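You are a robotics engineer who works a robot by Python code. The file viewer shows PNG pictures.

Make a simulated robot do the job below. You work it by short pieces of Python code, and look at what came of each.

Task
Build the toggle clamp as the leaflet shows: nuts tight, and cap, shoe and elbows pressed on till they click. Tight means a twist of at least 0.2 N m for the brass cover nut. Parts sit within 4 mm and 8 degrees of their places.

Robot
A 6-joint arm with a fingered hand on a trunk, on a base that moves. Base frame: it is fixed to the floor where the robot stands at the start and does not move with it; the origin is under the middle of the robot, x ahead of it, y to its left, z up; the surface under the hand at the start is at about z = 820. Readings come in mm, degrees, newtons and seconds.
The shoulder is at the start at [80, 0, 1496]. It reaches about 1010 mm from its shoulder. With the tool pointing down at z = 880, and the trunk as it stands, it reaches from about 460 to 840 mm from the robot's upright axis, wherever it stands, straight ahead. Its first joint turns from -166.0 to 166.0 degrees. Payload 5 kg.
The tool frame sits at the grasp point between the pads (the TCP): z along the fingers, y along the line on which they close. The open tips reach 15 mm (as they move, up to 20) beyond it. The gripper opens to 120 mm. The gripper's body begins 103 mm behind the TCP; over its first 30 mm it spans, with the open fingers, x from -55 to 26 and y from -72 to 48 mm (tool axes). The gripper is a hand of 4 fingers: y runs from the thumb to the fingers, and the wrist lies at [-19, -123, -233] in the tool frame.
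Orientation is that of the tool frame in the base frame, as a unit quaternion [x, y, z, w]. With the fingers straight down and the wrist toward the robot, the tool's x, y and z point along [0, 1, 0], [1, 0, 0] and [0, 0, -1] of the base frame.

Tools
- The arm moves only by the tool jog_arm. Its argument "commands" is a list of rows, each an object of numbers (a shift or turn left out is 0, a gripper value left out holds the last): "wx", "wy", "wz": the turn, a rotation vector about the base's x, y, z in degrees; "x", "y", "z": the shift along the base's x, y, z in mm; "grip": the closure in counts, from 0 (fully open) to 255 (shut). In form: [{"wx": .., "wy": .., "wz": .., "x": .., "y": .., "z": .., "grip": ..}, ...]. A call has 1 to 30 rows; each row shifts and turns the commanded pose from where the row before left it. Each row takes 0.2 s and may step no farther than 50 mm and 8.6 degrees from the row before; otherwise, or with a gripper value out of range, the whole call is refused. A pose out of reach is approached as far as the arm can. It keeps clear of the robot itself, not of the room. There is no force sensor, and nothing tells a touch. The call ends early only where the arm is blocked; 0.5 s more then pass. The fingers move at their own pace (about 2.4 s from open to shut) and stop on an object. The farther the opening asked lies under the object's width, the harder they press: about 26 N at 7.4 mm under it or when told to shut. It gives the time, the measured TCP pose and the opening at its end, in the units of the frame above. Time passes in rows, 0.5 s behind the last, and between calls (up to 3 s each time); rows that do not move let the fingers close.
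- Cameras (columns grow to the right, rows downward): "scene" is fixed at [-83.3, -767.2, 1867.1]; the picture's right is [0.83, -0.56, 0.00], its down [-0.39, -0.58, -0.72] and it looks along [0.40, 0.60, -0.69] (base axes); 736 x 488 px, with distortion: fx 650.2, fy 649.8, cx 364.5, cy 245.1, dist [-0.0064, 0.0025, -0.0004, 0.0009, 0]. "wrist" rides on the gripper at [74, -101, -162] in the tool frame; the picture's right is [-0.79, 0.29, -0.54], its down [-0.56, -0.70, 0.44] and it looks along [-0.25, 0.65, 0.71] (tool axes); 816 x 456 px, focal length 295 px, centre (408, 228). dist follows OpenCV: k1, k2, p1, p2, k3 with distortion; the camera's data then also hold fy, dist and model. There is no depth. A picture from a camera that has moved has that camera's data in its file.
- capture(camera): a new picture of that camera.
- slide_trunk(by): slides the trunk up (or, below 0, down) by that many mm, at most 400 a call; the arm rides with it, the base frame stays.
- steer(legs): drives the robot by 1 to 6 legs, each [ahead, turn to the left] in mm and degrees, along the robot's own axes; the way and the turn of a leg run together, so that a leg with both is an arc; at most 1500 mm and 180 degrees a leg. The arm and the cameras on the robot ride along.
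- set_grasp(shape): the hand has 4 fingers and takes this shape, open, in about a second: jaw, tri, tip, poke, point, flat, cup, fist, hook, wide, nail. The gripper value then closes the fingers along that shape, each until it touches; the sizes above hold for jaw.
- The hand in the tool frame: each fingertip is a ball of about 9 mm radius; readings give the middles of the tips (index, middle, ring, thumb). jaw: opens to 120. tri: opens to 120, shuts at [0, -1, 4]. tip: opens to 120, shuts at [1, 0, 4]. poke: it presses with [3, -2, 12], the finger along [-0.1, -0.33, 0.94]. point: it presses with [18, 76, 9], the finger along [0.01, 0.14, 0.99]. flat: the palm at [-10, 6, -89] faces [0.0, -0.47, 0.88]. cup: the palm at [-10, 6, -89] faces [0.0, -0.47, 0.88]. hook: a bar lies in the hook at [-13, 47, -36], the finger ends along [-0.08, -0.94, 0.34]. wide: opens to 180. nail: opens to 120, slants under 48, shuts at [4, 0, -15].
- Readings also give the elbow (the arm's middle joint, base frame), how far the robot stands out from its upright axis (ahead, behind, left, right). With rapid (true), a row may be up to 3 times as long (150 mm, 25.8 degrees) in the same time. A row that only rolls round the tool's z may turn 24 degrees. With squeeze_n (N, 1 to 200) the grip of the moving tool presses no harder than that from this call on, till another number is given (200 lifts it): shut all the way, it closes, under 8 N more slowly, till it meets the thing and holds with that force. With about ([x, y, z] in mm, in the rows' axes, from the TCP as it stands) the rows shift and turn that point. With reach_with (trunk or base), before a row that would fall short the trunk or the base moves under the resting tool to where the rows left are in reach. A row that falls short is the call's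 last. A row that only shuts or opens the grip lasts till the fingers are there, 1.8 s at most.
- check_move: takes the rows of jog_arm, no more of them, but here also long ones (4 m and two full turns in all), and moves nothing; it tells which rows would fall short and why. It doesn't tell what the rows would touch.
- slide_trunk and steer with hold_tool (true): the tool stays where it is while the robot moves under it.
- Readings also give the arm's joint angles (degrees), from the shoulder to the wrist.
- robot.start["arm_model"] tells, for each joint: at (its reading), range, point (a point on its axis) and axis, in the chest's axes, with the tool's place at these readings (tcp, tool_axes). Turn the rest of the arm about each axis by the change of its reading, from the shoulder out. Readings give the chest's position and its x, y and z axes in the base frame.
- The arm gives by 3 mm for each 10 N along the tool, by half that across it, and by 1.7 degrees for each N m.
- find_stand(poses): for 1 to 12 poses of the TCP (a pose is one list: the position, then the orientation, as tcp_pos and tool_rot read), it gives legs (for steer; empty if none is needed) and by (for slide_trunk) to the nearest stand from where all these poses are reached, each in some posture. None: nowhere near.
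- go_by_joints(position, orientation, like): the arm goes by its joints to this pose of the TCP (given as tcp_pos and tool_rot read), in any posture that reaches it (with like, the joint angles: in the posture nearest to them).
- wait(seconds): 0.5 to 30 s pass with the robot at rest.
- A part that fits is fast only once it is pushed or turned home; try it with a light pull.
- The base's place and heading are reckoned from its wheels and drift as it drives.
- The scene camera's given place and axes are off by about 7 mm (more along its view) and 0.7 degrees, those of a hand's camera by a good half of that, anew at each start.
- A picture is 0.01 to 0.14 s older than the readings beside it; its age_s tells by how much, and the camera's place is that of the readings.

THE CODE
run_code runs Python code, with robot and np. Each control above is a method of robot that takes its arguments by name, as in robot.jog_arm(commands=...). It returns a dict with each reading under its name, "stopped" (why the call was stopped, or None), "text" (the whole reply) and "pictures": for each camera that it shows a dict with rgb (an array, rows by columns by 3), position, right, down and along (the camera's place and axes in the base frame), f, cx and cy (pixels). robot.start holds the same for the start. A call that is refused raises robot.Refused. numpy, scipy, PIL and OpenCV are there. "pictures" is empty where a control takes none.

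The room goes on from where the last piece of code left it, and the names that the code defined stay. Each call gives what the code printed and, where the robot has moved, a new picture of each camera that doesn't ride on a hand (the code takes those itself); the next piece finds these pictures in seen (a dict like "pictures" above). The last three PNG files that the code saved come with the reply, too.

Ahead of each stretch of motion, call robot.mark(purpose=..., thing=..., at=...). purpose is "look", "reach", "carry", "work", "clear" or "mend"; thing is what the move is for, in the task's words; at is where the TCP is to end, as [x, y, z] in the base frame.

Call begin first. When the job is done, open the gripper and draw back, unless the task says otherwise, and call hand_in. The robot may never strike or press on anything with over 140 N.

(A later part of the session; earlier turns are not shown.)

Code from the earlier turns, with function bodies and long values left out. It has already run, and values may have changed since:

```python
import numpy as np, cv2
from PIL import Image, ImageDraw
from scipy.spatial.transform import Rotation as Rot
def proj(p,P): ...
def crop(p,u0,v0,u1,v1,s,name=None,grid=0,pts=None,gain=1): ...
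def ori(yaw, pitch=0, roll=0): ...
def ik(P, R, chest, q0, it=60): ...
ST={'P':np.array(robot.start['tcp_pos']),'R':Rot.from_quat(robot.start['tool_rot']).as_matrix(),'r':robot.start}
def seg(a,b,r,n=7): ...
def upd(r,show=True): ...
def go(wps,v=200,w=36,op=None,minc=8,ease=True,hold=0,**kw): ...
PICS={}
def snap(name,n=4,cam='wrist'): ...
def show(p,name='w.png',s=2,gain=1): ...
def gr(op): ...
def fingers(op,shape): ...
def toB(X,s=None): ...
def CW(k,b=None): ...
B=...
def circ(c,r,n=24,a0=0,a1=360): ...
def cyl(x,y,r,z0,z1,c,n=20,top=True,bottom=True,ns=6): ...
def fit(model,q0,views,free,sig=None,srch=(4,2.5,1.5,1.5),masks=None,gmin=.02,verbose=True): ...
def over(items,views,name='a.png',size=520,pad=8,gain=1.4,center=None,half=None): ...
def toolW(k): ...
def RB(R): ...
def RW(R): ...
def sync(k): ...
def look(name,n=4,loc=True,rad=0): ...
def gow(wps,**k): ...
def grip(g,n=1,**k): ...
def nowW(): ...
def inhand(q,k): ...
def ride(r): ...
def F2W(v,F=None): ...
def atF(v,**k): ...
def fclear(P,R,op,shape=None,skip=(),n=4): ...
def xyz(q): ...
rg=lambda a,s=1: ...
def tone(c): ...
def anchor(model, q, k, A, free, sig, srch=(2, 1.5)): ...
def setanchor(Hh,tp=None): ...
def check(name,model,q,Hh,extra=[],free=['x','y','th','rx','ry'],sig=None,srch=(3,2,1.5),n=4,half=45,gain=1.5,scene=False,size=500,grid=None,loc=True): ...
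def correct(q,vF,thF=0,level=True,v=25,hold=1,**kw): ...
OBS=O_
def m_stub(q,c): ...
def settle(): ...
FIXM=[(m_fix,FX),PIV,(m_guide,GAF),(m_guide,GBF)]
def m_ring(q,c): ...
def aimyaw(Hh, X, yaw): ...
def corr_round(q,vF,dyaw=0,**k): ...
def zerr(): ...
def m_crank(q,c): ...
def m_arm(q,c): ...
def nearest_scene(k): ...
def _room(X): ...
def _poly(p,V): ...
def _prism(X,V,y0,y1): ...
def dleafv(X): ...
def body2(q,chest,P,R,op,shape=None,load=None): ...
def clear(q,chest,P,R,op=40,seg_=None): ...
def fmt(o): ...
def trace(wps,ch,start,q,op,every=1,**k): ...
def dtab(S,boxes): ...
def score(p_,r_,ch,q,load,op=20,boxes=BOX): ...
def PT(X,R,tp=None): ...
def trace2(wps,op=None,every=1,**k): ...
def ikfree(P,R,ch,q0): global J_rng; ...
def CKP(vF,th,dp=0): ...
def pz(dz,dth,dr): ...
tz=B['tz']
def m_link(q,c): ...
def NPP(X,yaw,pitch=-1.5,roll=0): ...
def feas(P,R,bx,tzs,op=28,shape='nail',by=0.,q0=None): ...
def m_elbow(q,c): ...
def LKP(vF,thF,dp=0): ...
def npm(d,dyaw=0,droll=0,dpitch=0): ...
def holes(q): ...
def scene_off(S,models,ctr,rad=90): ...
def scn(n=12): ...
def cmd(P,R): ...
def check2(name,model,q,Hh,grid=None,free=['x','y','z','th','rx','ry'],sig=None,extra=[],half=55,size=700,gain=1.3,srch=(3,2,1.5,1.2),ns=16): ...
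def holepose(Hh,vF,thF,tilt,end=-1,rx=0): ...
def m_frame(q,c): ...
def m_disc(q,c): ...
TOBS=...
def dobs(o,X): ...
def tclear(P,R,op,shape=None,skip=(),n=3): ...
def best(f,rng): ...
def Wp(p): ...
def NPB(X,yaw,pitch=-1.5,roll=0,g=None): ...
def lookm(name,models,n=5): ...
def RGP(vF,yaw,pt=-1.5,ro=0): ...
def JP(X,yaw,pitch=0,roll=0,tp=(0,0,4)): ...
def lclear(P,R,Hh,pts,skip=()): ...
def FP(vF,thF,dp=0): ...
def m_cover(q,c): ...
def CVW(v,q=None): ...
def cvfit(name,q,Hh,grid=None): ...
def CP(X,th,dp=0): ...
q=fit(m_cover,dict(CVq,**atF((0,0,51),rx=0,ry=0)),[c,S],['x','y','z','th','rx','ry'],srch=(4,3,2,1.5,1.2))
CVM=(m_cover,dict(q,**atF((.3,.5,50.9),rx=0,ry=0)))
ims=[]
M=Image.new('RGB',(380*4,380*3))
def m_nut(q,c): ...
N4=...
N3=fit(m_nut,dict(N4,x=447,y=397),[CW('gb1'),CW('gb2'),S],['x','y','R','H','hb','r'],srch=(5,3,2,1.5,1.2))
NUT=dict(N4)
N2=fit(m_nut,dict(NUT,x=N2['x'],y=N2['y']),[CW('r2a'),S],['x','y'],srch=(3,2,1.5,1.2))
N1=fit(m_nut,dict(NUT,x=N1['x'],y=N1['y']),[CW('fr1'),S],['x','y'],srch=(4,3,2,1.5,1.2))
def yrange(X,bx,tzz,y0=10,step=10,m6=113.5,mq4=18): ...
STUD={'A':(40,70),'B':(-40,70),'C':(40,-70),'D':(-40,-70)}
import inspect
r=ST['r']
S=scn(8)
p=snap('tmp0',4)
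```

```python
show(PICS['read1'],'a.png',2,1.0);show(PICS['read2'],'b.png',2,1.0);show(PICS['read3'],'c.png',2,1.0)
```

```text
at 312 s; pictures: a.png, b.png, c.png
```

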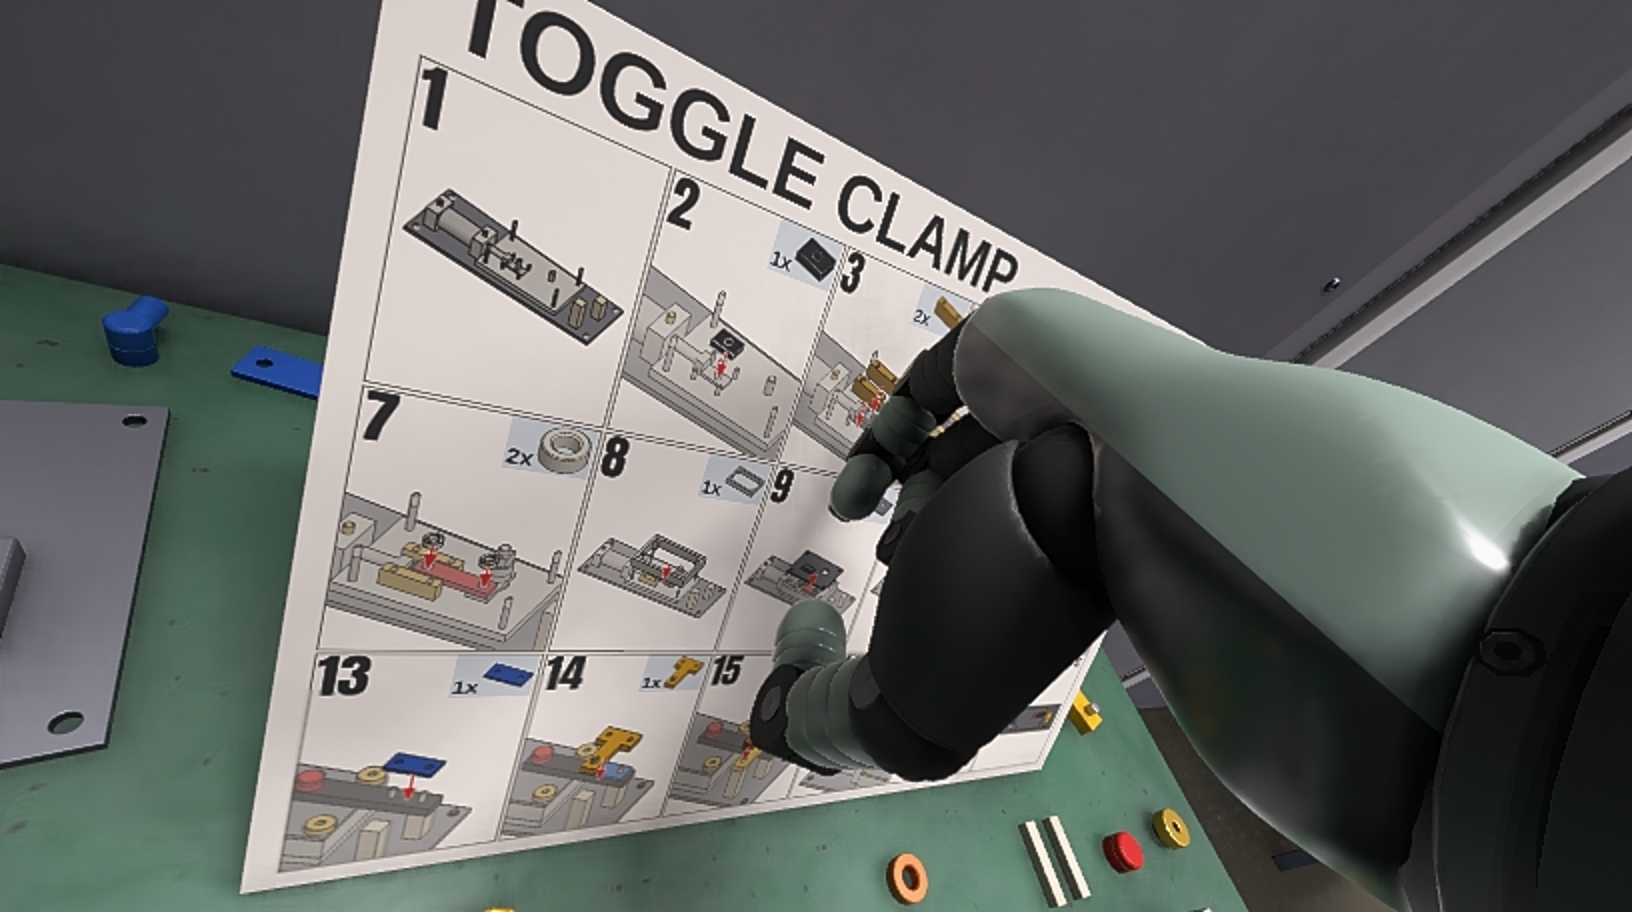

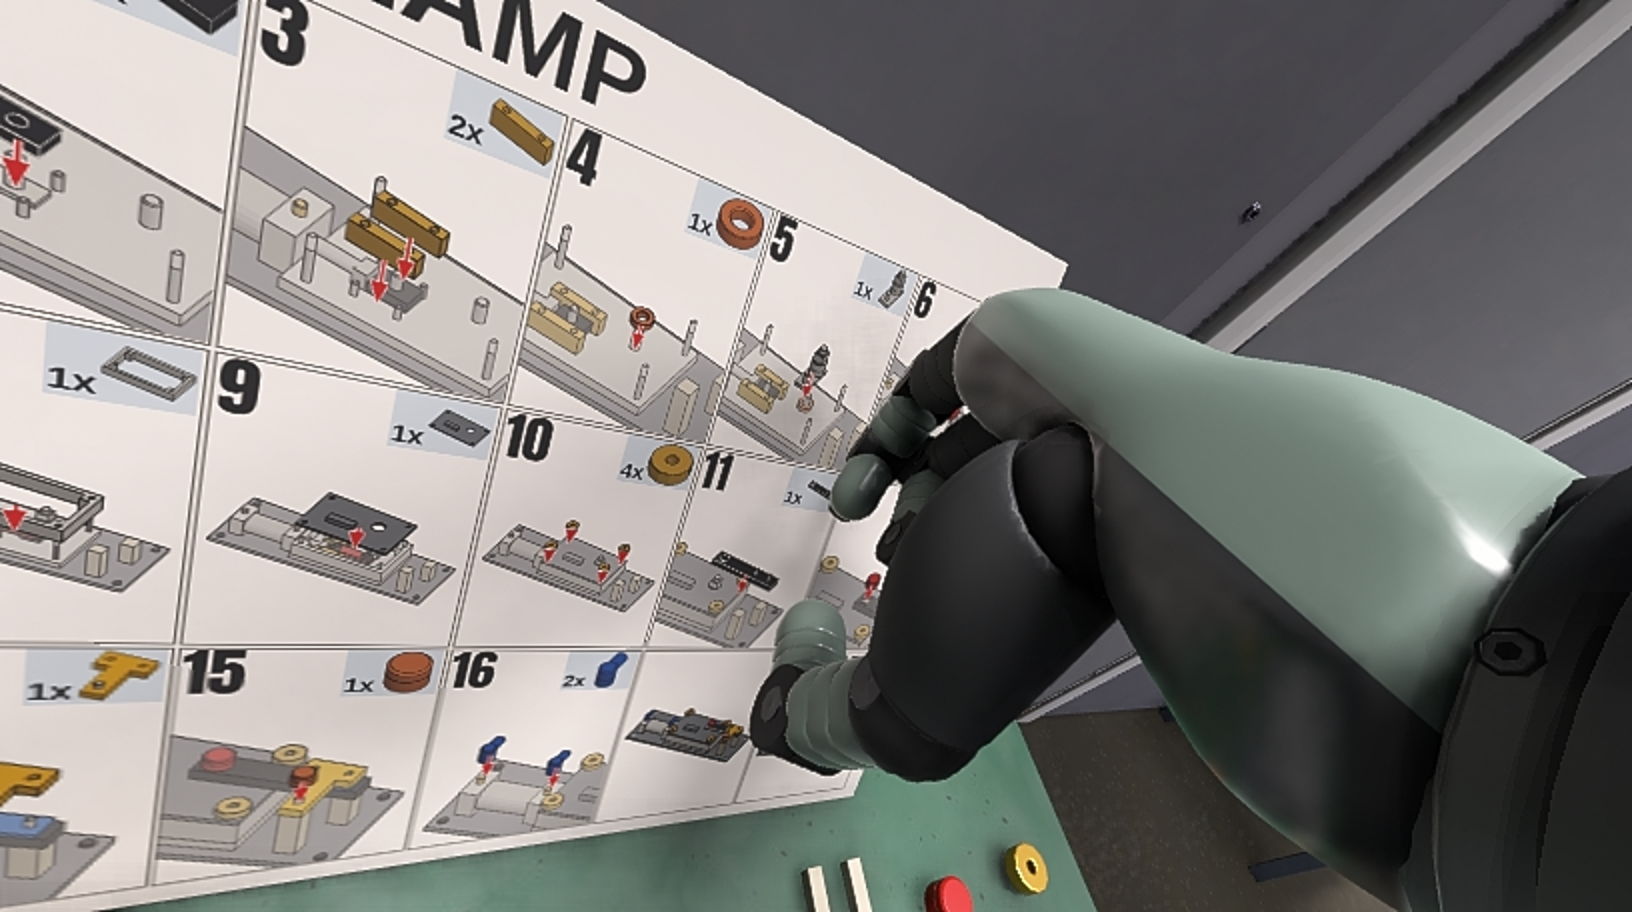

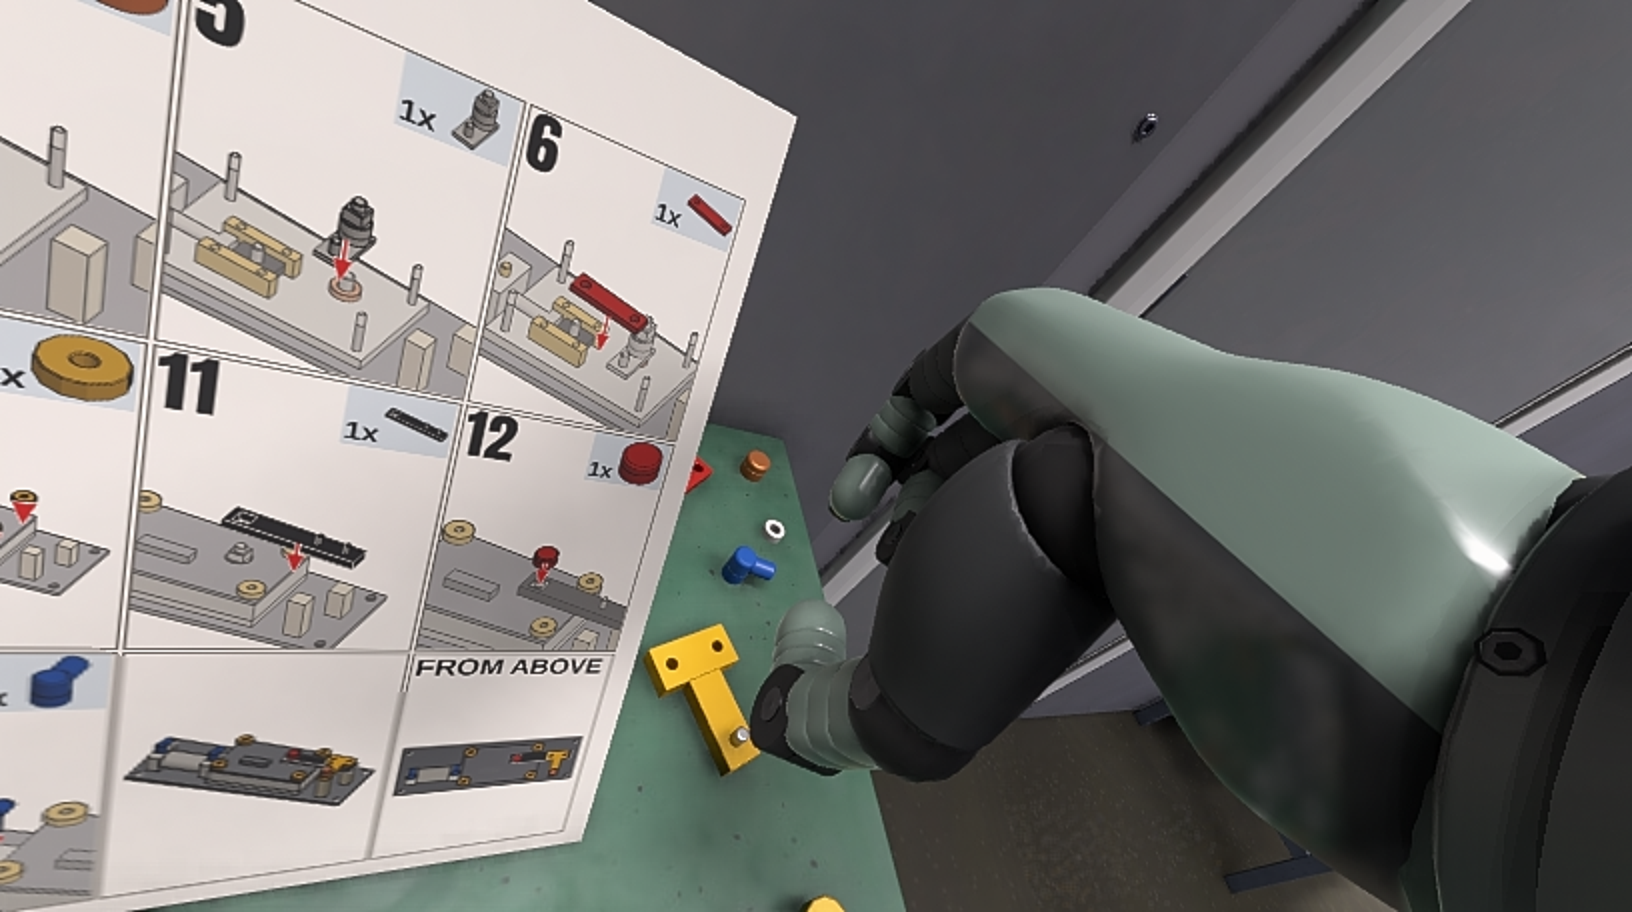

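```python
_f_old=fingers
def fingers(op,shape):
    if shape!='tri':return _f_old(op,shape)
    h=op/2+9
    I=[(8,30,-85),(9,h*.55+37,-40),(11,h*.9+14,-12),(11.2,h,4)];Tb=[(10,-35,-100),(10,-h*.5-35,-58),(4,-h*.9-16,-16),(0,-h,3)]
    M=[(-14,30,-85),(-13,h*.55+37,-40),(-12,h*.9+14,-12),(-11.5,h,4)];Rg=[(-36,30,-85),(-36,28,-35),(-35,-3,-46),(-33,-5,-75)]
    out=[]
    for c,rs in((I,(11,10,9.5)),(Tb,(17,11,9.5)),(M,(11,10,9.5)),(Rg,(11,10,9))):
        c=np.array(c,float)
        for i in range(3): out+=seg(c[i],c[i+1],rs[i],5)
    return out
ST['shape']='tri'
OBS['cover']=('b',-50,50,-80,80,56.4);OBS['handle']=('b',-20.3,-7.9,1.3,44.5,69);OBS.pop('frameO',None)
NUTS={'N4':(465.3,195.7),'N3':(446.9,396.5),'N2':(440.7,-255.1),'N1':(309.8,-269.5)}
tz=B['tz']
def scanyaw(X,bx,tzz,yaws,op=35,tp=(0,.5,4),pitch=0,roll=0):
    out=[]
    for y in yaws:
        P,R=JP(X,y,pitch,roll,tp);ch=np.array([bx,1.1,tzz,0.]);q0=np.array(ST['r']['joint angles'],float)
        q0[0]=np.degrees(np.arctan2(X[1],X[0]-bx));q0[4]=0;q0[6]=q0[6]+(179.5-y)+0
        q0[3]=50;q0[1]=35;q0[5]=-90
        q,e=ik(toB(P),RB(R),ch,q0);o=clear(q,ch,toB(P),RB(R),op)
        out.append((y,round(e,1),np.round(q[[3,5,6]]).astype(int).tolist(),int(o['leaf'][0]),o['leaf'][1],int(o['wall'][0])))
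    return out
for n,(x,y) in NUTS.items():
    for bx in(-193,-165):
        print(n,bx)
        print('  ',[o for o in scanyaw(np.array([x,y,tz+10]),bx,1560,range(180,-181,-20)) if o[1]<2 and o[3]>0])
```

```text
N4 -193
   []
N4 -165
   [(80, np.float64(0.0), [33, -61, -91], 2, 'fing', 260)]
N3 -193
   [(40, np.float64(0.0), [21, -24, -16], 99, 'fing', 159), (20, np.float64(0.0), [25, -28, 33], 94, 'fing', 161)]
N3 -165
   [(60, np.float64(0.0), [26, -34, -53], 103, 'fing', 150), (40, np.float64(0.0), [38, -32, -11], 99, 'fing', 159), (20, np.float64(0.0), [39, -35, 31], 94, 'fing', 161), (0, np.float64(0.0), [30, -42, 66], 86, 'fing', 118)]
N2 -193
   [(20, np.float64(0.0), [37, -52, -75], 74, 'fing', 274), (0, np.float64(0.0), [51, -45, -47], 87, 'fing', 276), (-20, np.float64(0.0), [58, -40, -12], 97, 'fing', 276), (-40, np.float64(0.0), [59, -42, 25], 102, 'fing', 282), (-60, np.float64(0.0), [54, -50, 57], 88, 'fing', 293), (-80, np.float64(0.0), [44, -60, 82], 72, 'cam', 268), (-100, np.float64(1.1), [10, -60, 111], 38, 'cam', 229)]
N2 -165
   [(40, np.float64(0.0), [23, -61, -99], 66, 'fing', 274), (20, np.float64(0.0), [47, -56, -74], 74, 'fing', 274), (0, np.float64(0.0), [58, -48, -48], 87, 'fing', 276), (-20, np.float64(0.0), [64, -42, -14], 97, 'fing', 276), (-40, np.float64(0.0), [65, -44, 22], 102, 'fing', 282), (-60, np.float64(0.0), [62, -52, 54], 88, 'fing', 293), (-80, np.float64(0.0), [53, -63, 78], 72, 'cam', 268), (-100, np.float64(0.0), [38, -71, 100], 38, 'cam', 229)]
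N1 -193
   [(60, np.float64(0.0), [40, -83, -115], 162, 'fing', 405), (40, np.float64(0.0), [55, -77, -96], 162, 'fing', 405), (20, np.float64(0.0), [66, -67, -78], 162, 'fing', 405), (0, np.float64(0.0), [74, -57, -55], 167, 'fing', 406), (-20, np.float64(0.0), [80, -48, -26], 179, 'fing', 406), (-40, np.float64(0.0), [81, -46, 10], 190, 'fing', 412), (-60, np.float64(0.0), [80, -53, 43], 200, 'fing', 424), (-80, np.float64(0.0), [75, -64, 69], 185, 'cam', 399), (-100, np.float64(0.0), [68, -76, 89], 152, 'cam', 359), (-120, np.float64(0.0), [57, -86, 108], 139, 'cam', 331), (-140, np.float64(0.0), [42, -91, 126], 153, 'cam', 318), (-160, np.float64(1.4), [15, -87, 146], 150, 'wrist', 320)]
N1 -165
   [(80, np.float64(0.0), [31, -89, -132], 167, 'fing', 409), (60, np.float64(0.0), [48, -86, -114], 162, 'fing', 405), (40, np.float64(0.0), [60, -79, -97], 162, 'fing', 405), (20, np.float64(0.0), [70, -70, -79], 162, 'fing', 405), (0, np.float64(0.0), [78, -59, -58], 167, 'fing', 406), (-20, np.float64(0.0), [83, -49, -30], 179, 'fing', 406), (-40, np.float64(0.0), [85, -46, 6], 190, 'fing', 412), (-60, np.float64(0.0), [84, -52, 41], 200, 'fing', 424), (-80, np.float64(0.0), [80, -64, 67], 185, 'cam', 399), (-100, np.float64(0.0), [73, -77, 88], 152, 'cam', 359), (-120, np.float64(0.0), [64, -87, 106], 139, 'cam', 331), (-140, np.float64(0.0), [52, -94, 123], 153, 'cam', 318), (-160, np.float64(0.0), [37, -97, 141], 148, 'wrist', 320)]
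at 312 s; pictures: none, as the robot has not moved
```

```python
x,y=NUTS['N4']
for bx,tzz in((-193,1560),(-193,1500),(-193,1440),(-165,1560),(-165,1500),(-165,1440)):
    print(bx,tzz,[(o[0],o[2],o[3],o[4]) for o in scanyaw(np.array([x,y,tz+10]),bx,tzz,list(range(180,59,-15))+list(range(-60,-181,-15)),op=30) if o[1]<2 and o[3]>-3])
import time
for bx,tzz in((-193,1520),(-193,1480),(-180,1560),(-180,1520),(-165,1520)):
    t=time.time()
    print(bx,tzz,{k:yrange(F2W([v[0],v[1],66]),bx,tzz) for k,v in STUD.items()},time.time()-t)
```

```text
-193 1560 [(75, [12, -50, -97], 1, 'fing'), (60, [40, -51, -71], -1, 'fing')]
-193 1500 [(90, [32, -71, -96], 6, 'fing'), (75, [48, -68, -78], 1, 'fing'), (60, [59, -62, -61], -1, 'fing'), (-60, [44, -80, 98], 0, 'fing'), (-75, [22, -80, 116], 4, 'fing')]
-193 1440 [(105, [36, -86, -102], 13, 'fing'), (90, [52, -83, -86], 6, 'fing'), (75, [63, -78, -71], 1, 'fing'), (60, [71, -72, -55], -1, 'fing'), (-60, [60, -90, 90], 0, 'fing'), (-75, [48, -95, 106], 4, 'fing'), (-90, [29, -96, 122], 9, 'fing')]
-165 1560 [(75, [39, -60, -85], 1, 'fing'), (60, [51, -54, -67], -1, 'fing'), (-60, [31, -72, 107], 0, 'fing')]
-165 1500 [(105, [28, -78, -108], 13, 'fing'), (90, [47, -76, -91], 6, 'fing'), (75, [58, -71, -76], 1, 'fing'), (60, [66, -65, -59], -1, 'fing'), (-60, [53, -84, 97], 0, 'fing'), (-75, [40, -88, 112], 4, 'fing')]
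-165 1440 [(120, [35, -93, -113], 8, 'fing'), (105, [50, -91, -98], 13, 'fing'), (90, [61, -86, -84], 6, 'fing'), (75, [70, -80, -69], 1, 'fing'), (60, [78, -74, -54], -1, 'fing'), (-60, [67, -93, 90], 0, 'fing'), (-75, [57, -99, 104], 4, 'fing'), (-90, [44, -102, 120], 9, 'fing'), (-105, [25, -101, 136], 14, 'fing')]
-193 1520 {'A': [np.float64(139.1816371826097), np.float64(-110.8183628173903)], 'B': [np.float64(162.01135706570903), np.float64(-87.98864293429097)], 'C': [np.float64(166.33831116132262), np.float64(-153.66168883867738)], 'D': [np.float64(117.42983686186366), np.float64(-92.57016313813634)]} 0.6173181533813477
-193 1480 {'A': [np.float64(159.1816371826097), np.float64(-130.8183628173903)], 'B': [np.float64(132.01135706570903), np.float64(-67.98864293429097)], 'C': [np.float64(126.33831116132264), np.float64(-93.66168883867736)], 'D': [np.float64(107.42983686186366), np.float64(-82.57016313813634)]} 0.4068644046783447
-180 1560 {'A': [np.float64(129.58097759489272), np.float64(-100.41902240510727)], 'B': [np.float64(192.5297674321897), np.float64(-137.4702325678103)], 'C': [np.float64(146.4802241567118), np.float64(-143.5197758432882)], 'D': [np.float64(147.6224089520319), np.float64(-112.3775910479681)]} 0.5842962265014648
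-180 1520 {'A': [np.float64(149.58097759489272), np.float64(-120.41902240510727)], 'B': [np.float64(152.5297674321897), np.float64(-87.47023256781031)], 'C': [np.float64(176.4802241567118), np.float64(-113.51977584328817)], 'D': [np.float64(117.6224089520319), np.float64(-92.3775910479681)]} 0.4741652011871338
-165 1520 {'A': [np.float64(160.06205466399803), np.float64(-129.93794533600197)], 'B': [np.float64(143.15741256657105), np.float64(-76.84258743342896)], 'C': [np.float64(146.65203936340123), np.float64(-103.34796063659877)], 'D': [np.float64(117.857313928819), np.float64(-92.142686071181)]} 0.4178016185760498
at 312 s; pictures: none, as the robot has not moved
```

```python
NT=(0,.8,4)
def NP_(X,yaw,pitch=0,roll=0): return JP(X,yaw,pitch,roll,NT)
P0,R0=nowW();print(P0)
x,y=NUTS['N4']
w1=(P0+[1,0,14],ori(176,1.0,0),255)
w2=NP_([375,168,928],150)+(gr(31),)
w3=NP_([x-2,y,tz+10+120],105)+(gr(31),)
trace2([w1,w2,w3],op=31,every=1,v=120,w=36)
print(fclear(*w1[:2],5),fclear(*w2[:2],31))
```

```text
[340.66 151.69 899.39]
0 [341. 152. 900.] [ -17.   41.    0.   31.    9. -108. -165.] e0 leaf 134(fing) wall 278(wrist) 
1 [341. 152. 900.] [ -18.   41.    0.   31.    6. -108. -170.] e0 leaf 134(fing) wall 281(wrist) 
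2 [341. 152. 901.] [ -20.   40.    0.   31.    3. -109. -172.] e12 leaf 129(cam) wall 286(wrist) 
3 [341. 152. 901.] [ -21.   39.    0.   34.   -1. -110. -172.] e33 leaf 126(cam) wall 293(cam) 
4 [341. 152. 902.] [ -23.   38.    0.   37.   -5. -112. -172.] e54 leaf 125(cam) wall 291(cam) 
5 [341. 152. 902.] [ -24.   36.    0.   41.   -8. -113. -172.] e76 leaf 125(cam) wall 291(cam) 
6 [341. 152. 903.] [ -26.   33.    0.   45.  -12. -114. -172.] e99 leaf 127(cam) wall 294(cam) 
7 [341. 152. 904.] [ -27.   31.    0.   50.  -16. -115. -172.] e123 leaf 131(cam) wall 298(cam) 
8 [341. 152. 904.] [ -29.   28.    0.   55.  -19. -115. -172.] e147 leaf 137(cam) wall 294(wrist) 
9 [341. 152. 905.] [ -30.   25.    0.   60.  -23. -115. -172.] e171 leaf 144(cam) wall 290(wrist) 
10 [341. 152. 905.] [ -31.   22.    0.   65.  -26. -114. -172.] e195 leaf 153(cam) wall 288(wrist) 
11 [341. 152. 906.] [ -32.   19.    0.   70.  -29. -113. -172.] e220 leaf 155(fing) wall 289(wrist) 
12 [341. 152. 906.] [ -33.   16.    0.   74.  -31. -111. -172.] e244 leaf 153(fing) wall 293(wrist) 
13 [341. 152. 907.] [ -34.   13.    0.   79.  -34. -109. -172.] e267 leaf 150(fing) wall 299(wrist) 
14 [341. 152. 907.] [ -34.   10.    0.   83.  -35. -106. -172.] e290 leaf 148(fing) wall 309(wrist) 
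15 [341. 152. 908.] [ -35.    6.    0.   88.  -36. -103. -172.] e313 leaf 146(fing) wall 310(cam) 
16 [341. 152. 909.] [ -34.    3.    0.   91.  -37.  -99. -172.] e336 leaf 144(fing) wall 306(cam) 
17 [341. 152. 909.] [ -34.   -0.    0.   95.  -37.  -94. -172.] e359 leaf 143(fing) wall 305(cam) 
18 [341. 152. 910.] [ -32.   -3.    0.   98.  -36.  -89. -172.] e382 leaf 142(fing) wall 306(cam) 
19 [341. 152. 910.] [ -31.   -7.    0.  100.  -35.  -83. -172.] e407 leaf 141(fing) wall 309(cam) 
20 [341. 152. 911.] [ -28.  -10.    0.  102.  -33.  -76. -172.] e434 leaf 140(fing) wall 314(cam) 
21 [342. 152. 911.] [ -25.  -12.    0.  103.  -30.  -70. -172.] e465 leaf 139(fing) wall 321(cam) 
22 [342. 152. 912.] [ -21.  -15.    0.  104.  -26.  -63. -172.] e500 leaf 139(fing) wall 330(cam) 
23 [342. 152. 913.] [ -16.  -17.    0.  103.  -20.  -56. -172.] e541 leaf 139(fing) wall 340(cam) 
24 [343. 152. 914.] [ -12.  -18.    0.  102.  -14.  -51. -172.] e582 leaf 139(fing) wall 350(cam) 
25 [348. 155. 917.] [ -14.  -17.    0.  102.  -18.  -52. -172.] e561 leaf 136(fing) wall 343(cam) 
26 [357. 160. 922.] [ -19.  -14.    0.  103.  -24.  -59. -172.] e519 leaf 131(fing) wall 328(cam) 
27 [366. 164. 927.] [ -23.  -11.    0.  103.  -28.  -67. -172.] e487 leaf 126(fing) wall 314(cam) 
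28 [376. 169. 932.] [ -27.   -7.    0.  101.  -32.  -74. -172.] e457 leaf 121(fing) wall 300(cam) 
29 [389. 173. 936.] [ -29.   -2.    0.   98.  -34.  -81. -172.] e431 leaf 112(fing) wall 289(cam) 
30 [403. 178. 940.] [ -30.    3.    0.   94.  -36.  -87. -172.] e407 leaf 103(fing) wall 280(cam) 
31 [417. 182. 944.] [ -31.    8.    0.   89.  -37.  -92. -172.] e384 leaf 94(fing) wall 274(cam) 
32 [432. 187. 948.] [ -32.   14.    0.   83.  -38.  -96. -172.] e361 leaf 85(fing) wall 269(cam) 
33 [446. 191. 951.] [ -32.   20.    0.   76.  -38.  -99. -172.] e337 leaf 77(fing) wall 266(cam) 
34 [458. 195. 955.] [ -32.   25.    0.   68.  -37. -101. -172.] e315 leaf 70(fing) wall 266(cam) 
35 [463. 196. 956.] [ -32.   27.    0.   65.  -37. -102. -172.] e306 leaf 67(fing) wall 263(cam) 
[(8.9, 'mid', 'handle'), (21.2, 'mid', 'cover'), (22.3, 'mid', 'crsq'), (24.3, 'mid', 'cranktop')] [(28.4, 'thb2', 'handle'), (40.1, 'mid', 'cover'), (40.3, 'mid', 'cranktop'), (40.5, 'mid', 'crsq')]
at 312 s; pictures: none, as the robot has not moved
```

```python
R0=np.array([[0,1,0],[1,0,0],[0,0,-1.]])
pw,rw=nowW()
x,y=NUTS['N4']
w1=(pw+[1,0,14],ori(176,1.0,0),255)
w2=NP_([375,168,928],150)+(gr(31),)
w3=NP_([x-2,y,tz+10+120],105)+(gr(31),)
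trace2([w1,w2,w3],op=31,every=1,v=[70,120,120],w=36)
print(fclear(*w1[:2],5),fclear(*w2[:2],31))
```

```text
0 [341. 152. 904.] [ -16.   39.    0.   35.   11. -109. -162.] e0 leaf 136(fing) wall 278(wrist) 
1 [344. 153. 912.] [ -16.   37.    0.   40.   13. -111. -158.] e0 leaf 138(fing) wall 278(wrist) 
2 [352. 156. 919.] [ -15.   38.    0.   40.   16. -110. -153.] e0 leaf 136(fing) wall 271(wrist) 
3 [361. 161. 924.] [ -13.   39.    0.   38.   20. -109. -147.] e0 leaf 132(fing) wall 263(wrist) 
4 [370. 165. 929.] [ -12.   40.    0.   37.   23. -107. -141.] e0 leaf 128(fing) wall 256(wrist) 
5 [381. 169. 933.] [ -11.   41.    0.   36.   25. -104. -136.] e0 leaf 123(fing) wall 251(hand) 
6 [394. 173. 937.] [ -10.   42.    0.   35.   28. -102. -131.] e0 leaf 116(fing) wall 244(hand) 
7 [407. 177. 941.] [  -9.   43.    0.   34.   30.  -99. -126.] e0 leaf 108(fing) wall 239(hand) 
8 [420. 182. 944.] [  -9.   43.    0.   34.   32.  -96. -120.] e0 leaf 100(fing) wall 235(hand) 
9 [434. 186. 948.] [  -8.   43.    0.   34.   34.  -93. -115.] e0 leaf 92(fing) wall 233(hand) 
10 [448. 190. 952.] [  -8.   43.    0.   35.   35.  -90. -109.] e0 leaf 84(fing) wall 231(hand) 
11 [459. 194. 955.] [  -8.   43.    0.   37.   36.  -87. -104.] e0 leaf 78(fing) wall 231(hand) 
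12 [464. 195. 956.] [  -7.   43.    0.   37.   37.  -86. -102.] e0 leaf 76(fing) wall 231(hand) 
[(9.4, 'mid', 'handle'), (21.2, 'idx2', 'cover'), (32.6, 'thb2', 'crsq'), (34.2, 'thb2', 'cranktop')] [(27.4, 'idx2', 'handle'), (40.0, 'idx2', 'cover'), (43.0, 'mid', 'stud+1+1'), (47.1, 'mid', 'stud-1+1')]
at 312 s; pictures: none, as the robot has not moved
```

```python
robot.mark(purpose='reach',thing='brass cover nut (first)',at=toB(NP_([x,y,tz+10],105)[0]).round(0).tolist())
gow([w1,w2,w3],op=31,v=[70,120,120],w=36)
settle()
c=look('n4a',5);print(ST['r']['fingertips'])
q=fit(m_nut,NUT,[c],['x','y'],srch=(3,2,1.5));show(PICS['n4a'],'b.png',1.5,1.2)
over([(m_nut,q)],[c],half=30,size=600)
```

```text
sim rows 13 ikerr 0.0 {'leaf': (76, 'fing', 12), 'wall': (231, 'hand', 12), 'table': (154, 'hand', 0), 'q2': (62, 'col', 1)} q [  -7.44   42.61    0.     37.18   36.7   -86.36 -102.14]
t 315.3 tcp [460.9 195.6 956.6] err [-1.31 -1.55  0.55] [-0.13  0.1  -0.24] open 30.9 q [-7.4, 41.7, 0.0, 39.2, 36.6, -87.2, -101.3] chest [-191.6, 1.2, 1560.2]  
t 315.8 tcp [460.9 195.6 956.4] err [-1.31 -1.55  0.35] [-0.13  0.1  -0.12] open 30.9 q [-7.4, 41.7, 0.0, 39.2, 36.6, -87.2, -101.4] chest [-191.5, 1.2, 1560.2]  
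obs {'n4a': 54} rms 0.61
  n4a [-0.09 -0.41  0.44 -0.05  0.01 -0.02]
 seg 9 [ 1.2  -2.16 -0.01 -0.06]
[[10.9, 25.9, 4.8], [-10.4, 25.0, 4.8], [-32.7, -8.2, -65.8], [-0.2, -26.2, 3.0]]
x=465.70(0.07) y=195.26(0.08) n [58] rms 0.71
at 316 s; pictures: scene, b.png, a.png
```

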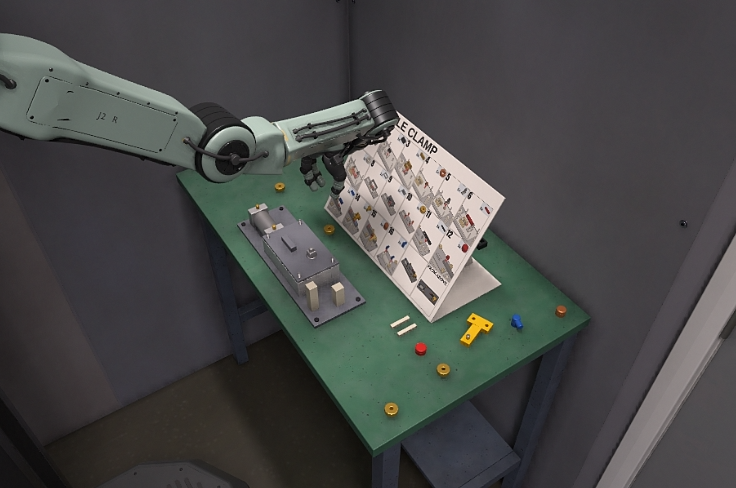

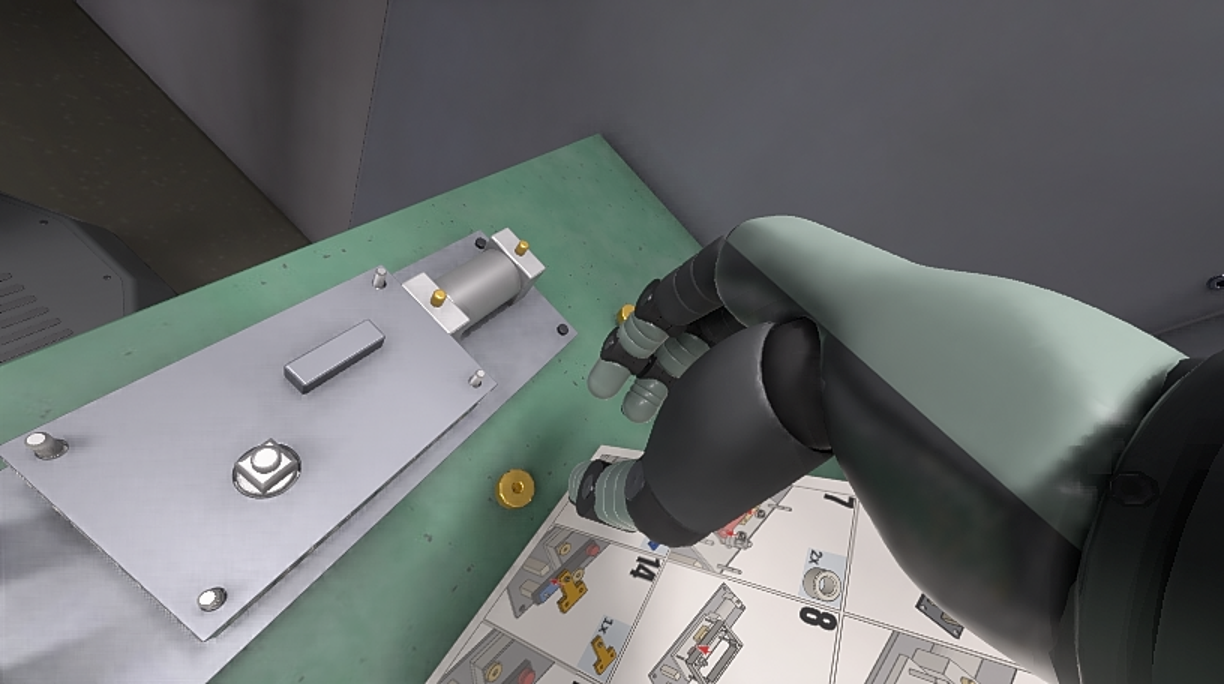

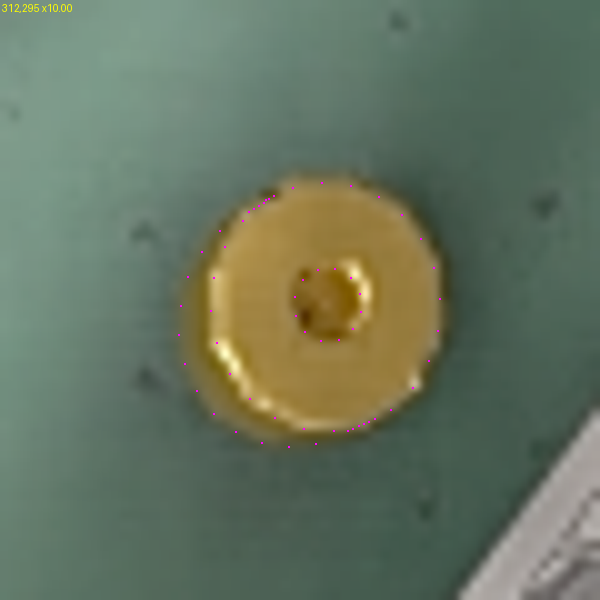

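```python
def tslide(dz,**k):
    z0=ST['r']['chest position'][2];r=robot.slide_trunk(by=dz,**k)
    if not k.get('hold_tool'):ST['P']=ST['P']+[0,0,r['chest position'][2]-z0]
    upd(r);return r
N4=q
tslide(-99);settle()
c=look('n4b',5)
q=fit(m_nut,N4,[c],['x','y'],srch=(3,2,1.5));show(PICS['n4b'],'b.png',1.5,1.2)
q2=fit(m_nut,q,[c,CW('n4a')],['x','y','H','hb','R','r'],srch=(2,1.5))
over([(m_nut,q2)],[c],half=40,size=700)
P,R=toolW('n4b');print(P,R.T@(xyz(q)+[0,0,10]-P),nowW()[0])
```

```text
t 317.5 tcp [460.5 194.9 858.5] err [-1.71 -2.25  2.45] [-0.11 -0.02 -0.12] open 30.9 q [-7.4, 41.6, 0.0, 39.5, 36.6, -87.4, -101.2] chest [-192.5, 0.7, 1460.2]  
t 318.0 tcp [460.6 194.9 858.2] err [-1.61 -2.25  2.15] [-0.13  0.1  -0.12] open 30.9 q [-7.4, 41.7, 0.0, 39.4, 36.6, -87.3, -101.2] chest [-192.2, 0.8, 1460.2]  
obs {'n4b': 39} rms 0.61
  n4b [ 0.46 -0.69  0.52 -0.    0.    0.  ]
 seg 9 [ 1.2  -2.15 -0.   -0.05]
x=465.33(0.07) y=195.62(0.08) n [43] rms 0.74
x=465.50(0.12) y=195.18(0.26) H=14.70(0.49) hb=6.14(0.54) R=12.12(0.06) r=3.59(0.08) n [43, 58] rms 0.70
[463.33 194.62 857.95] [-2.2   0.49 25.91] [463.5  194.94 856.05]
at 318 s; pictures: scene, b.png, a.png
```

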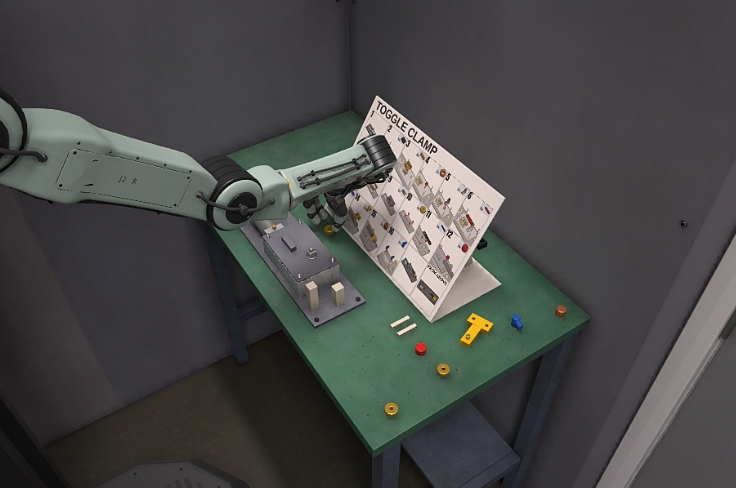

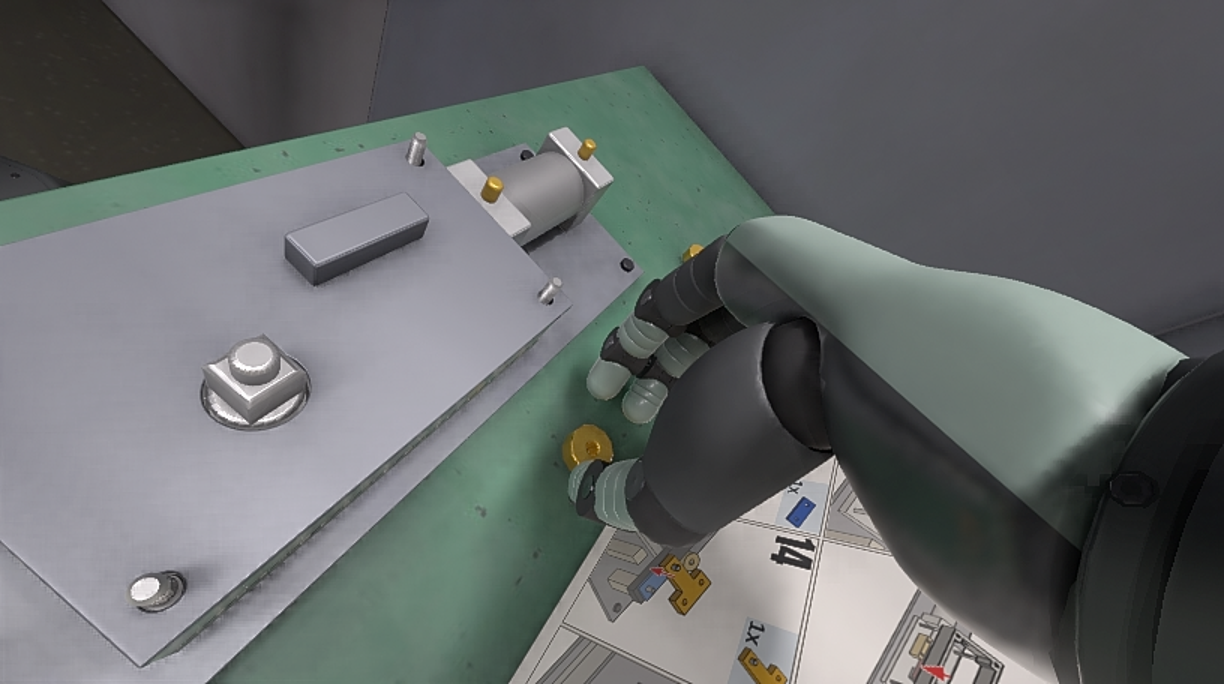

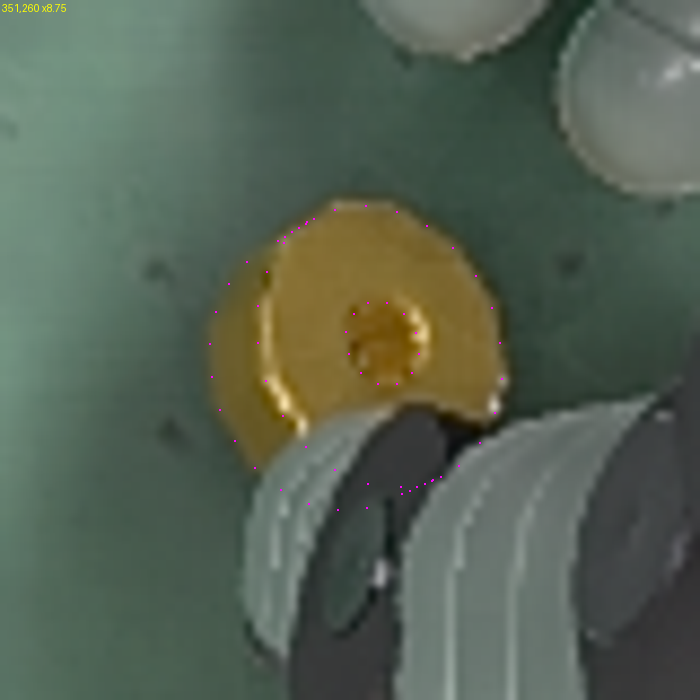

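```python
NUT.update(R=12.05,H=14.5,hb=5.8);N4=dict(NUT,x=465.4,y=195.5)
sync('n4b')
NT=(0.1,.8,4.1)
X=xyz(N4)+[0,0,10.6]
gow([NP_(X+[0,0,12],105,-1.5),NP_(X,105,-1.5)],v=45,op=31,minc=6);settle();print(zerr())
c=look('n4c',4);P,R=toolW('n4c');print(P,R.T@(X-P))
q=fit(m_nut,N4,[c],['x','y'],srch=(2,1.5));over([(m_nut,q)],[c],half=50,size=700)
```

```text
sync [-0.16 -0.32  1.91] [-0.1   0.02 -0.11]
sim rows 5 ikerr 0.0 {'leaf': (14, 'fing', 4), 'wall': (227, 'hand', 2), 'table': (88, 'hand', 4), 'q2': (67, 'col', 0)} q [  -6.89   46.69    0.     25.12   38.63  -80.75 -107.65]
t 319.3 tcp [463.8 195.5 836.3] err [-0.64 -1.36 -0.42] [-0.13  0.13 -0.11] open 30.9 q [-6.8, 46.0, 0.0, 26.5, 38.4, -81.3, -107.0] chest [-192.0, 0.8, 1460.2]  
t 319.8 tcp [463.8 195.5 836.3] err [-0.64 -1.36 -0.42] [-0.23  0.   -0.11] open 30.9 q [-6.9, 46.0, 0.0, 26.7, 38.4, -81.3, -107.0] chest [-192.0, 0.8, 1460.2]  
-0.41614308154441915
obs {'n4c': 30} rms 0.61
  n4c [ 0.14 -0.46  1.07 -0.06  0.04 -0.02]
 seg 9 [ 1.19 -2.15 -0.01 -0.06]
[465.78 194.24 837.2 ] [0.04 1.22 4.59]
x=465.28(0.07) y=195.44(0.07) n [44] rms 0.78
at 320 s; pictures: scene, a.png
```

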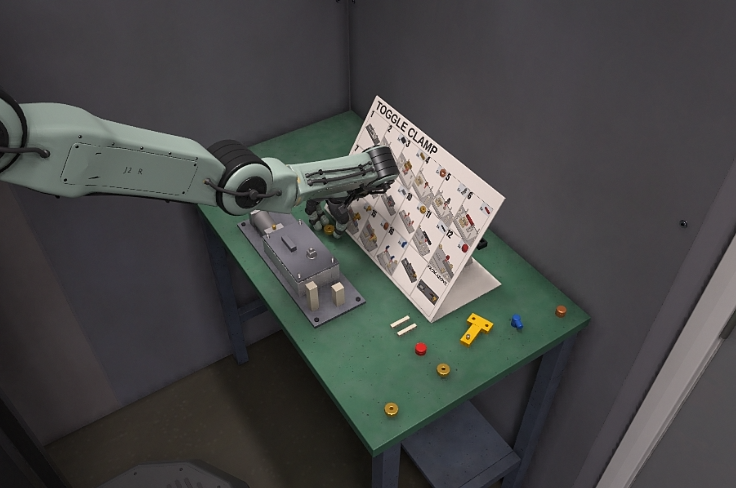

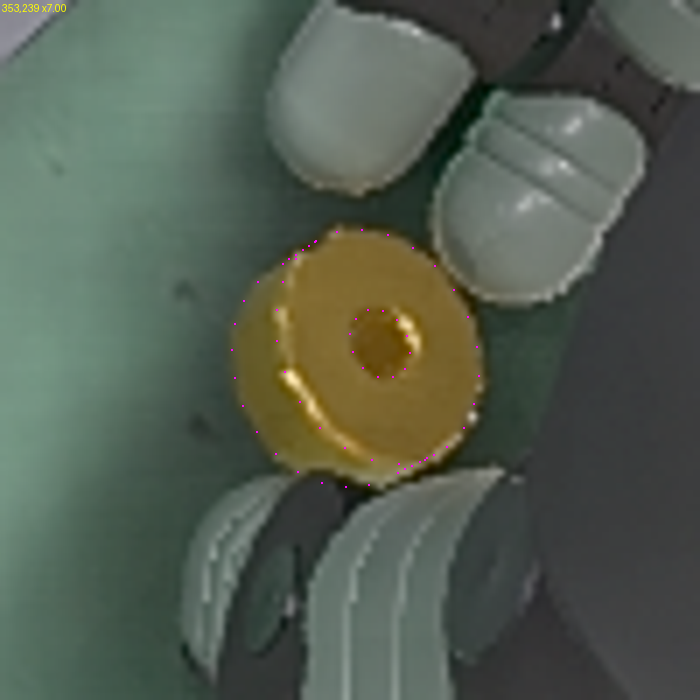

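```python
r=grip(255,squeeze_n=16);print(r['fingertips']);settle();print(ST['r']['fingertips'])
c=look('n4d',5);P,R=toolW('n4d')
q=fit(m_nut,N4,[c],['x','y','rx','ry'],sig=dict(rx=3,ry=3),srch=(3,2,1.5));over([(m_nut,q)],[c],half=50,size=700)
H=inhand(q,'n4d');print(H[0],H[0]+H[1]@[0,0,10.6])
```

```text
t 321.3 tcp [463.7 195.5 836.1] err [-0.74 -1.36 -0.62] [-0.23  0.   -0.11] open 15.2 q [-6.9, 46.0, 0.0, 26.6, 38.4, -81.3, -107.0] chest [-192.1, 0.9, 1460.2]  
tips [11.6, 16.5, 4.6] [0.7, -16.8, 3.2]
[[11.6, 16.5, 4.6], [-11.7, 15.6, 3.8], [-33.1, -8.2, -72.0], [0.7, -16.8, 3.2]]
t 321.8 tcp [463.8 195.5 836.2] err [-0.64 -1.36 -0.52] [-0.23  0.   -0.11] open 14.7 q [-6.9, 46.0, 0.0, 26.6, 38.4, -81.3, -107.0] chest [-192.0, 0.9, 1460.2]  
[[11.6, 16.5, 4.6], [-11.7, 15.6, 3.8], [-32.8, -5.9, -77.2], [-0.5, -16.9, 3.8]]
obs {'n4d': 32} rms 0.61
  n4d [ 0.13 -0.47  1.11 -0.05  0.05 -0.02]
 seg 9 [ 1.19 -2.15 -0.01 -0.06]
x=465.21(0.30) y=195.61(0.25) rx=-2.36(1.01) ry=0.12(1.32) n [29] rms 0.93
[ 0.2   1.08 14.98] [0.07 1.73 4.4 ]
at 322 s; pictures: scene, a.png
```

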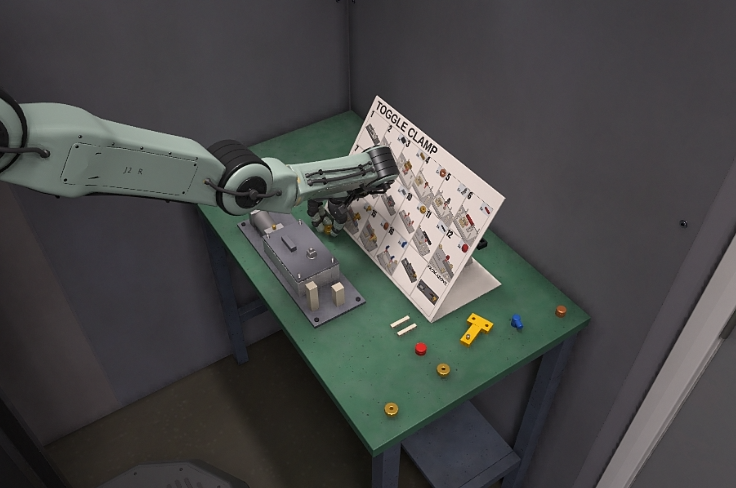

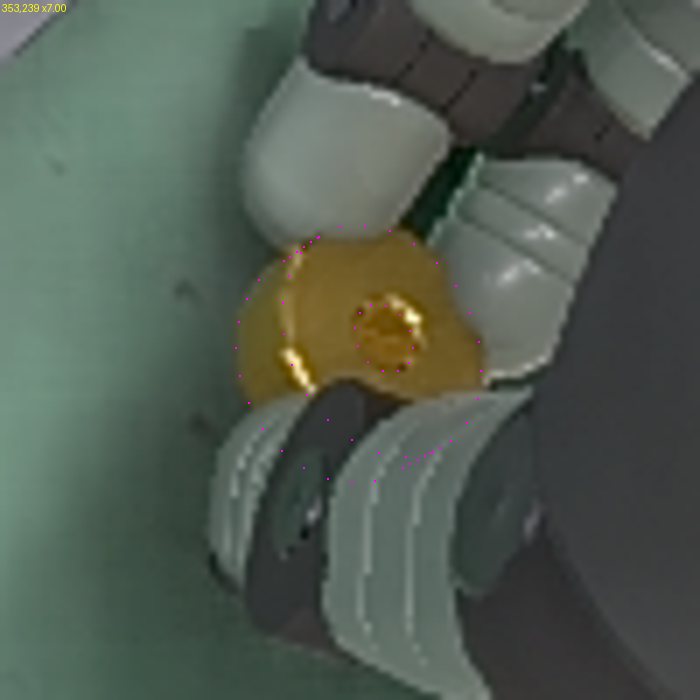

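```python
q=dict(q,rx=0,ry=0,x=465.3,y=195.8);HN=inhand(q,'n4d');print(HN[0]);sync('n4d')
# nut axis in the tool: keep it upright
def NAIM(Hh,X,yaw):
    # tool pose with nut bottom at X, nut upright, tool yaw as given
    ax=Hh[1][:,2];R=ori(yaw);a=R@ax;v=np.cross(a,[0,0,1]);R=Rot.from_rotvec(v/np.linalg.norm(v)*np.arcsin(np.linalg.norm(v))).as_matrix()@R if np.linalg.norm(v)>1e-9 else R
    return np.asarray(X,float)-R@Hh[0],R
XA=F2W([40,70,0])
print(yrange(XA+[0,0,66],-192,1460),yrange(XA+[0,0,66],-192,1480))
wp=[NAIM(HN,xyz(q)+[-1,0,25],106),NAIM(HN,xyz(q)+[-25,3,70],122),NAIM(HN,XA+[12,0,84],140),NAIM(HN,XA+[0,0,76],150)]
sw=[NAIM(HN,XA+[0,0,58],y) for y in range(150,-131,-20)]
trace2(wp+sw,op=15,every=2,v=100,w=36)
for w in wp:print(fclear(*w,15,n=2))
```

```text
[ 0.06  1.24 14.99]
sync [ 0.04 -0.36  0.29] [-0.21 -0.05 -0.14]
[np.float64(169.21179835895794), np.float64(-90.78820164104206)] [np.float64(159.21179835895794), np.float64(-130.78820164104206)]
0 [465. 194. 844.] [  -7.   45.    0.   30.   38.  -83. -106.] e0 leaf 17(fing) wall 227(hand) 
2 [456. 195. 878.] [  -8.   43.    0.   40.   37.  -93. -106.] e0 leaf 43(fing) wall 223(hand) 
4 [437. 198. 908.] [  -9.   43.    0.   45.   35. -103. -111.] e0 leaf 72(fing) wall 219(wrist) 
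6 [414. 203. 918.] [ -12.   43.    0.   46.   32. -111. -120.] e0 leaf 94(wrist) wall 221(wrist) 
8 [399. 205. 906.] [ -14.   44.    0.   42.   28. -113. -130.] e0 leaf 91(wrist) wall 225(wrist) 
10 [399. 204. 895.] [ -13.   41.    0.   46.   32. -110. -122.] e0 leaf 94(wrist) wall 235(wrist) 
12 [398. 204. 895.] [ -11.   36.    0.   56.   36. -107. -109.] e0 leaf 99(fing) wall 254(wrist) 
14 [398. 204. 895.] [  -9.   30.    0.   65.   38. -102.  -96.] e0 leaf 102(fing) wall 279(wrist) 
16 [398. 204. 895.] [ -8.  25.   0.  74.  39. -97. -83.] e0 leaf 98(fing) wall 309(wrist) 
18 [397. 204. 895.] [ -8.  20.   0.  82.  37. -90. -71.] e0 leaf 93(fing) wall 330(hand) 
20 [397. 204. 895.] [ -9.  16.   0.  88.  33. -84. -58.] e0 leaf 89(fing) wall 326(hand) 
22 [397. 204. 895.] [-11.  12.   0.  94.  26. -78. -43.] e0 leaf 88(fing) wall 325(hand) 
24 [396. 204. 895.] [-14.   9.   0.  98.  17. -72. -27.] e0 leaf 89(fing) wall 326(hand) 
26 [396. 205. 895.] [-18.   7.   0. 101.   6. -70.  -9.] e0 leaf 90(fing) wall 330(hand) 
28 [396. 205. 895.] [-22.   6.   0. 101.  -6. -70.  10.] e0 leaf 90(fing) wall 331(fing) 
30 [396. 205. 895.] [-27.   7.   0. 100. -18. -73.  28.] e0 leaf 91(fing) wall 307(cam) 
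32 [396. 206. 895.] [-30.   9.   0.  98. -27. -79.  44.] e0 leaf 90(fing) wall 281(cam) 
34 [396. 206. 895.] [-33.  12.   0.  93. -34. -87.  59.] e0 leaf 90(fing) wall 261(cam) 
36 [396. 206. 895.] [-35.  16.   0.  88. -38. -94.  73.] e0 leaf 92(fing) wall 250(cam) 
38 [397. 207. 895.] [ -36.   21.    0.   81.  -39. -101.   85.] e0 leaf 93(fing) wall 246(cam) 
40 [397. 207. 895.] [ -36.   26.    0.   73.  -38. -108.   98.] e0 leaf 94(fing) wall 239(wrist) 
42 [397. 207. 895.] [ -35.   31.    0.   64.  -35. -113.  112.] e0 leaf 97(fing) wall 228(wrist) 
44 [398. 207. 895.] [ -33.   36.    0.   55.  -30. -115.  126.] e9 leaf 100(fing) wall 225(wrist) 
46 [398. 207. 895.] [ -31.   42.    0.   45.  -23. -115.  141.] e17 leaf 89(cam) wall 230(wrist) 
48 [398. 207. 895.] [ -29.   47.    0.   35.  -16. -115.  154.] e11 leaf 76(cam) wall 240(cam) 
49 [398. 207. 895.] [ -29.   48.    0.   33.  -14. -115.  157.] e8 leaf 74(cam) wall 238(cam) 
[(29.0, 'idx1', 'cover'), (31.7, 'idx2', 'base')]
[(16.1, 'idx2', 'stud+1+1'), (19.8, 'idx2', 'cover')]
[(17.1, 'idx2', 'stud+1+1'), (29.4, 'idx2', 'cover')]
[(14.4, 'thb2', 'stud+1+1'), (21.4, 'idx2', 'cover')]
at 322 s; pictures: none, as the robot has not moved
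```

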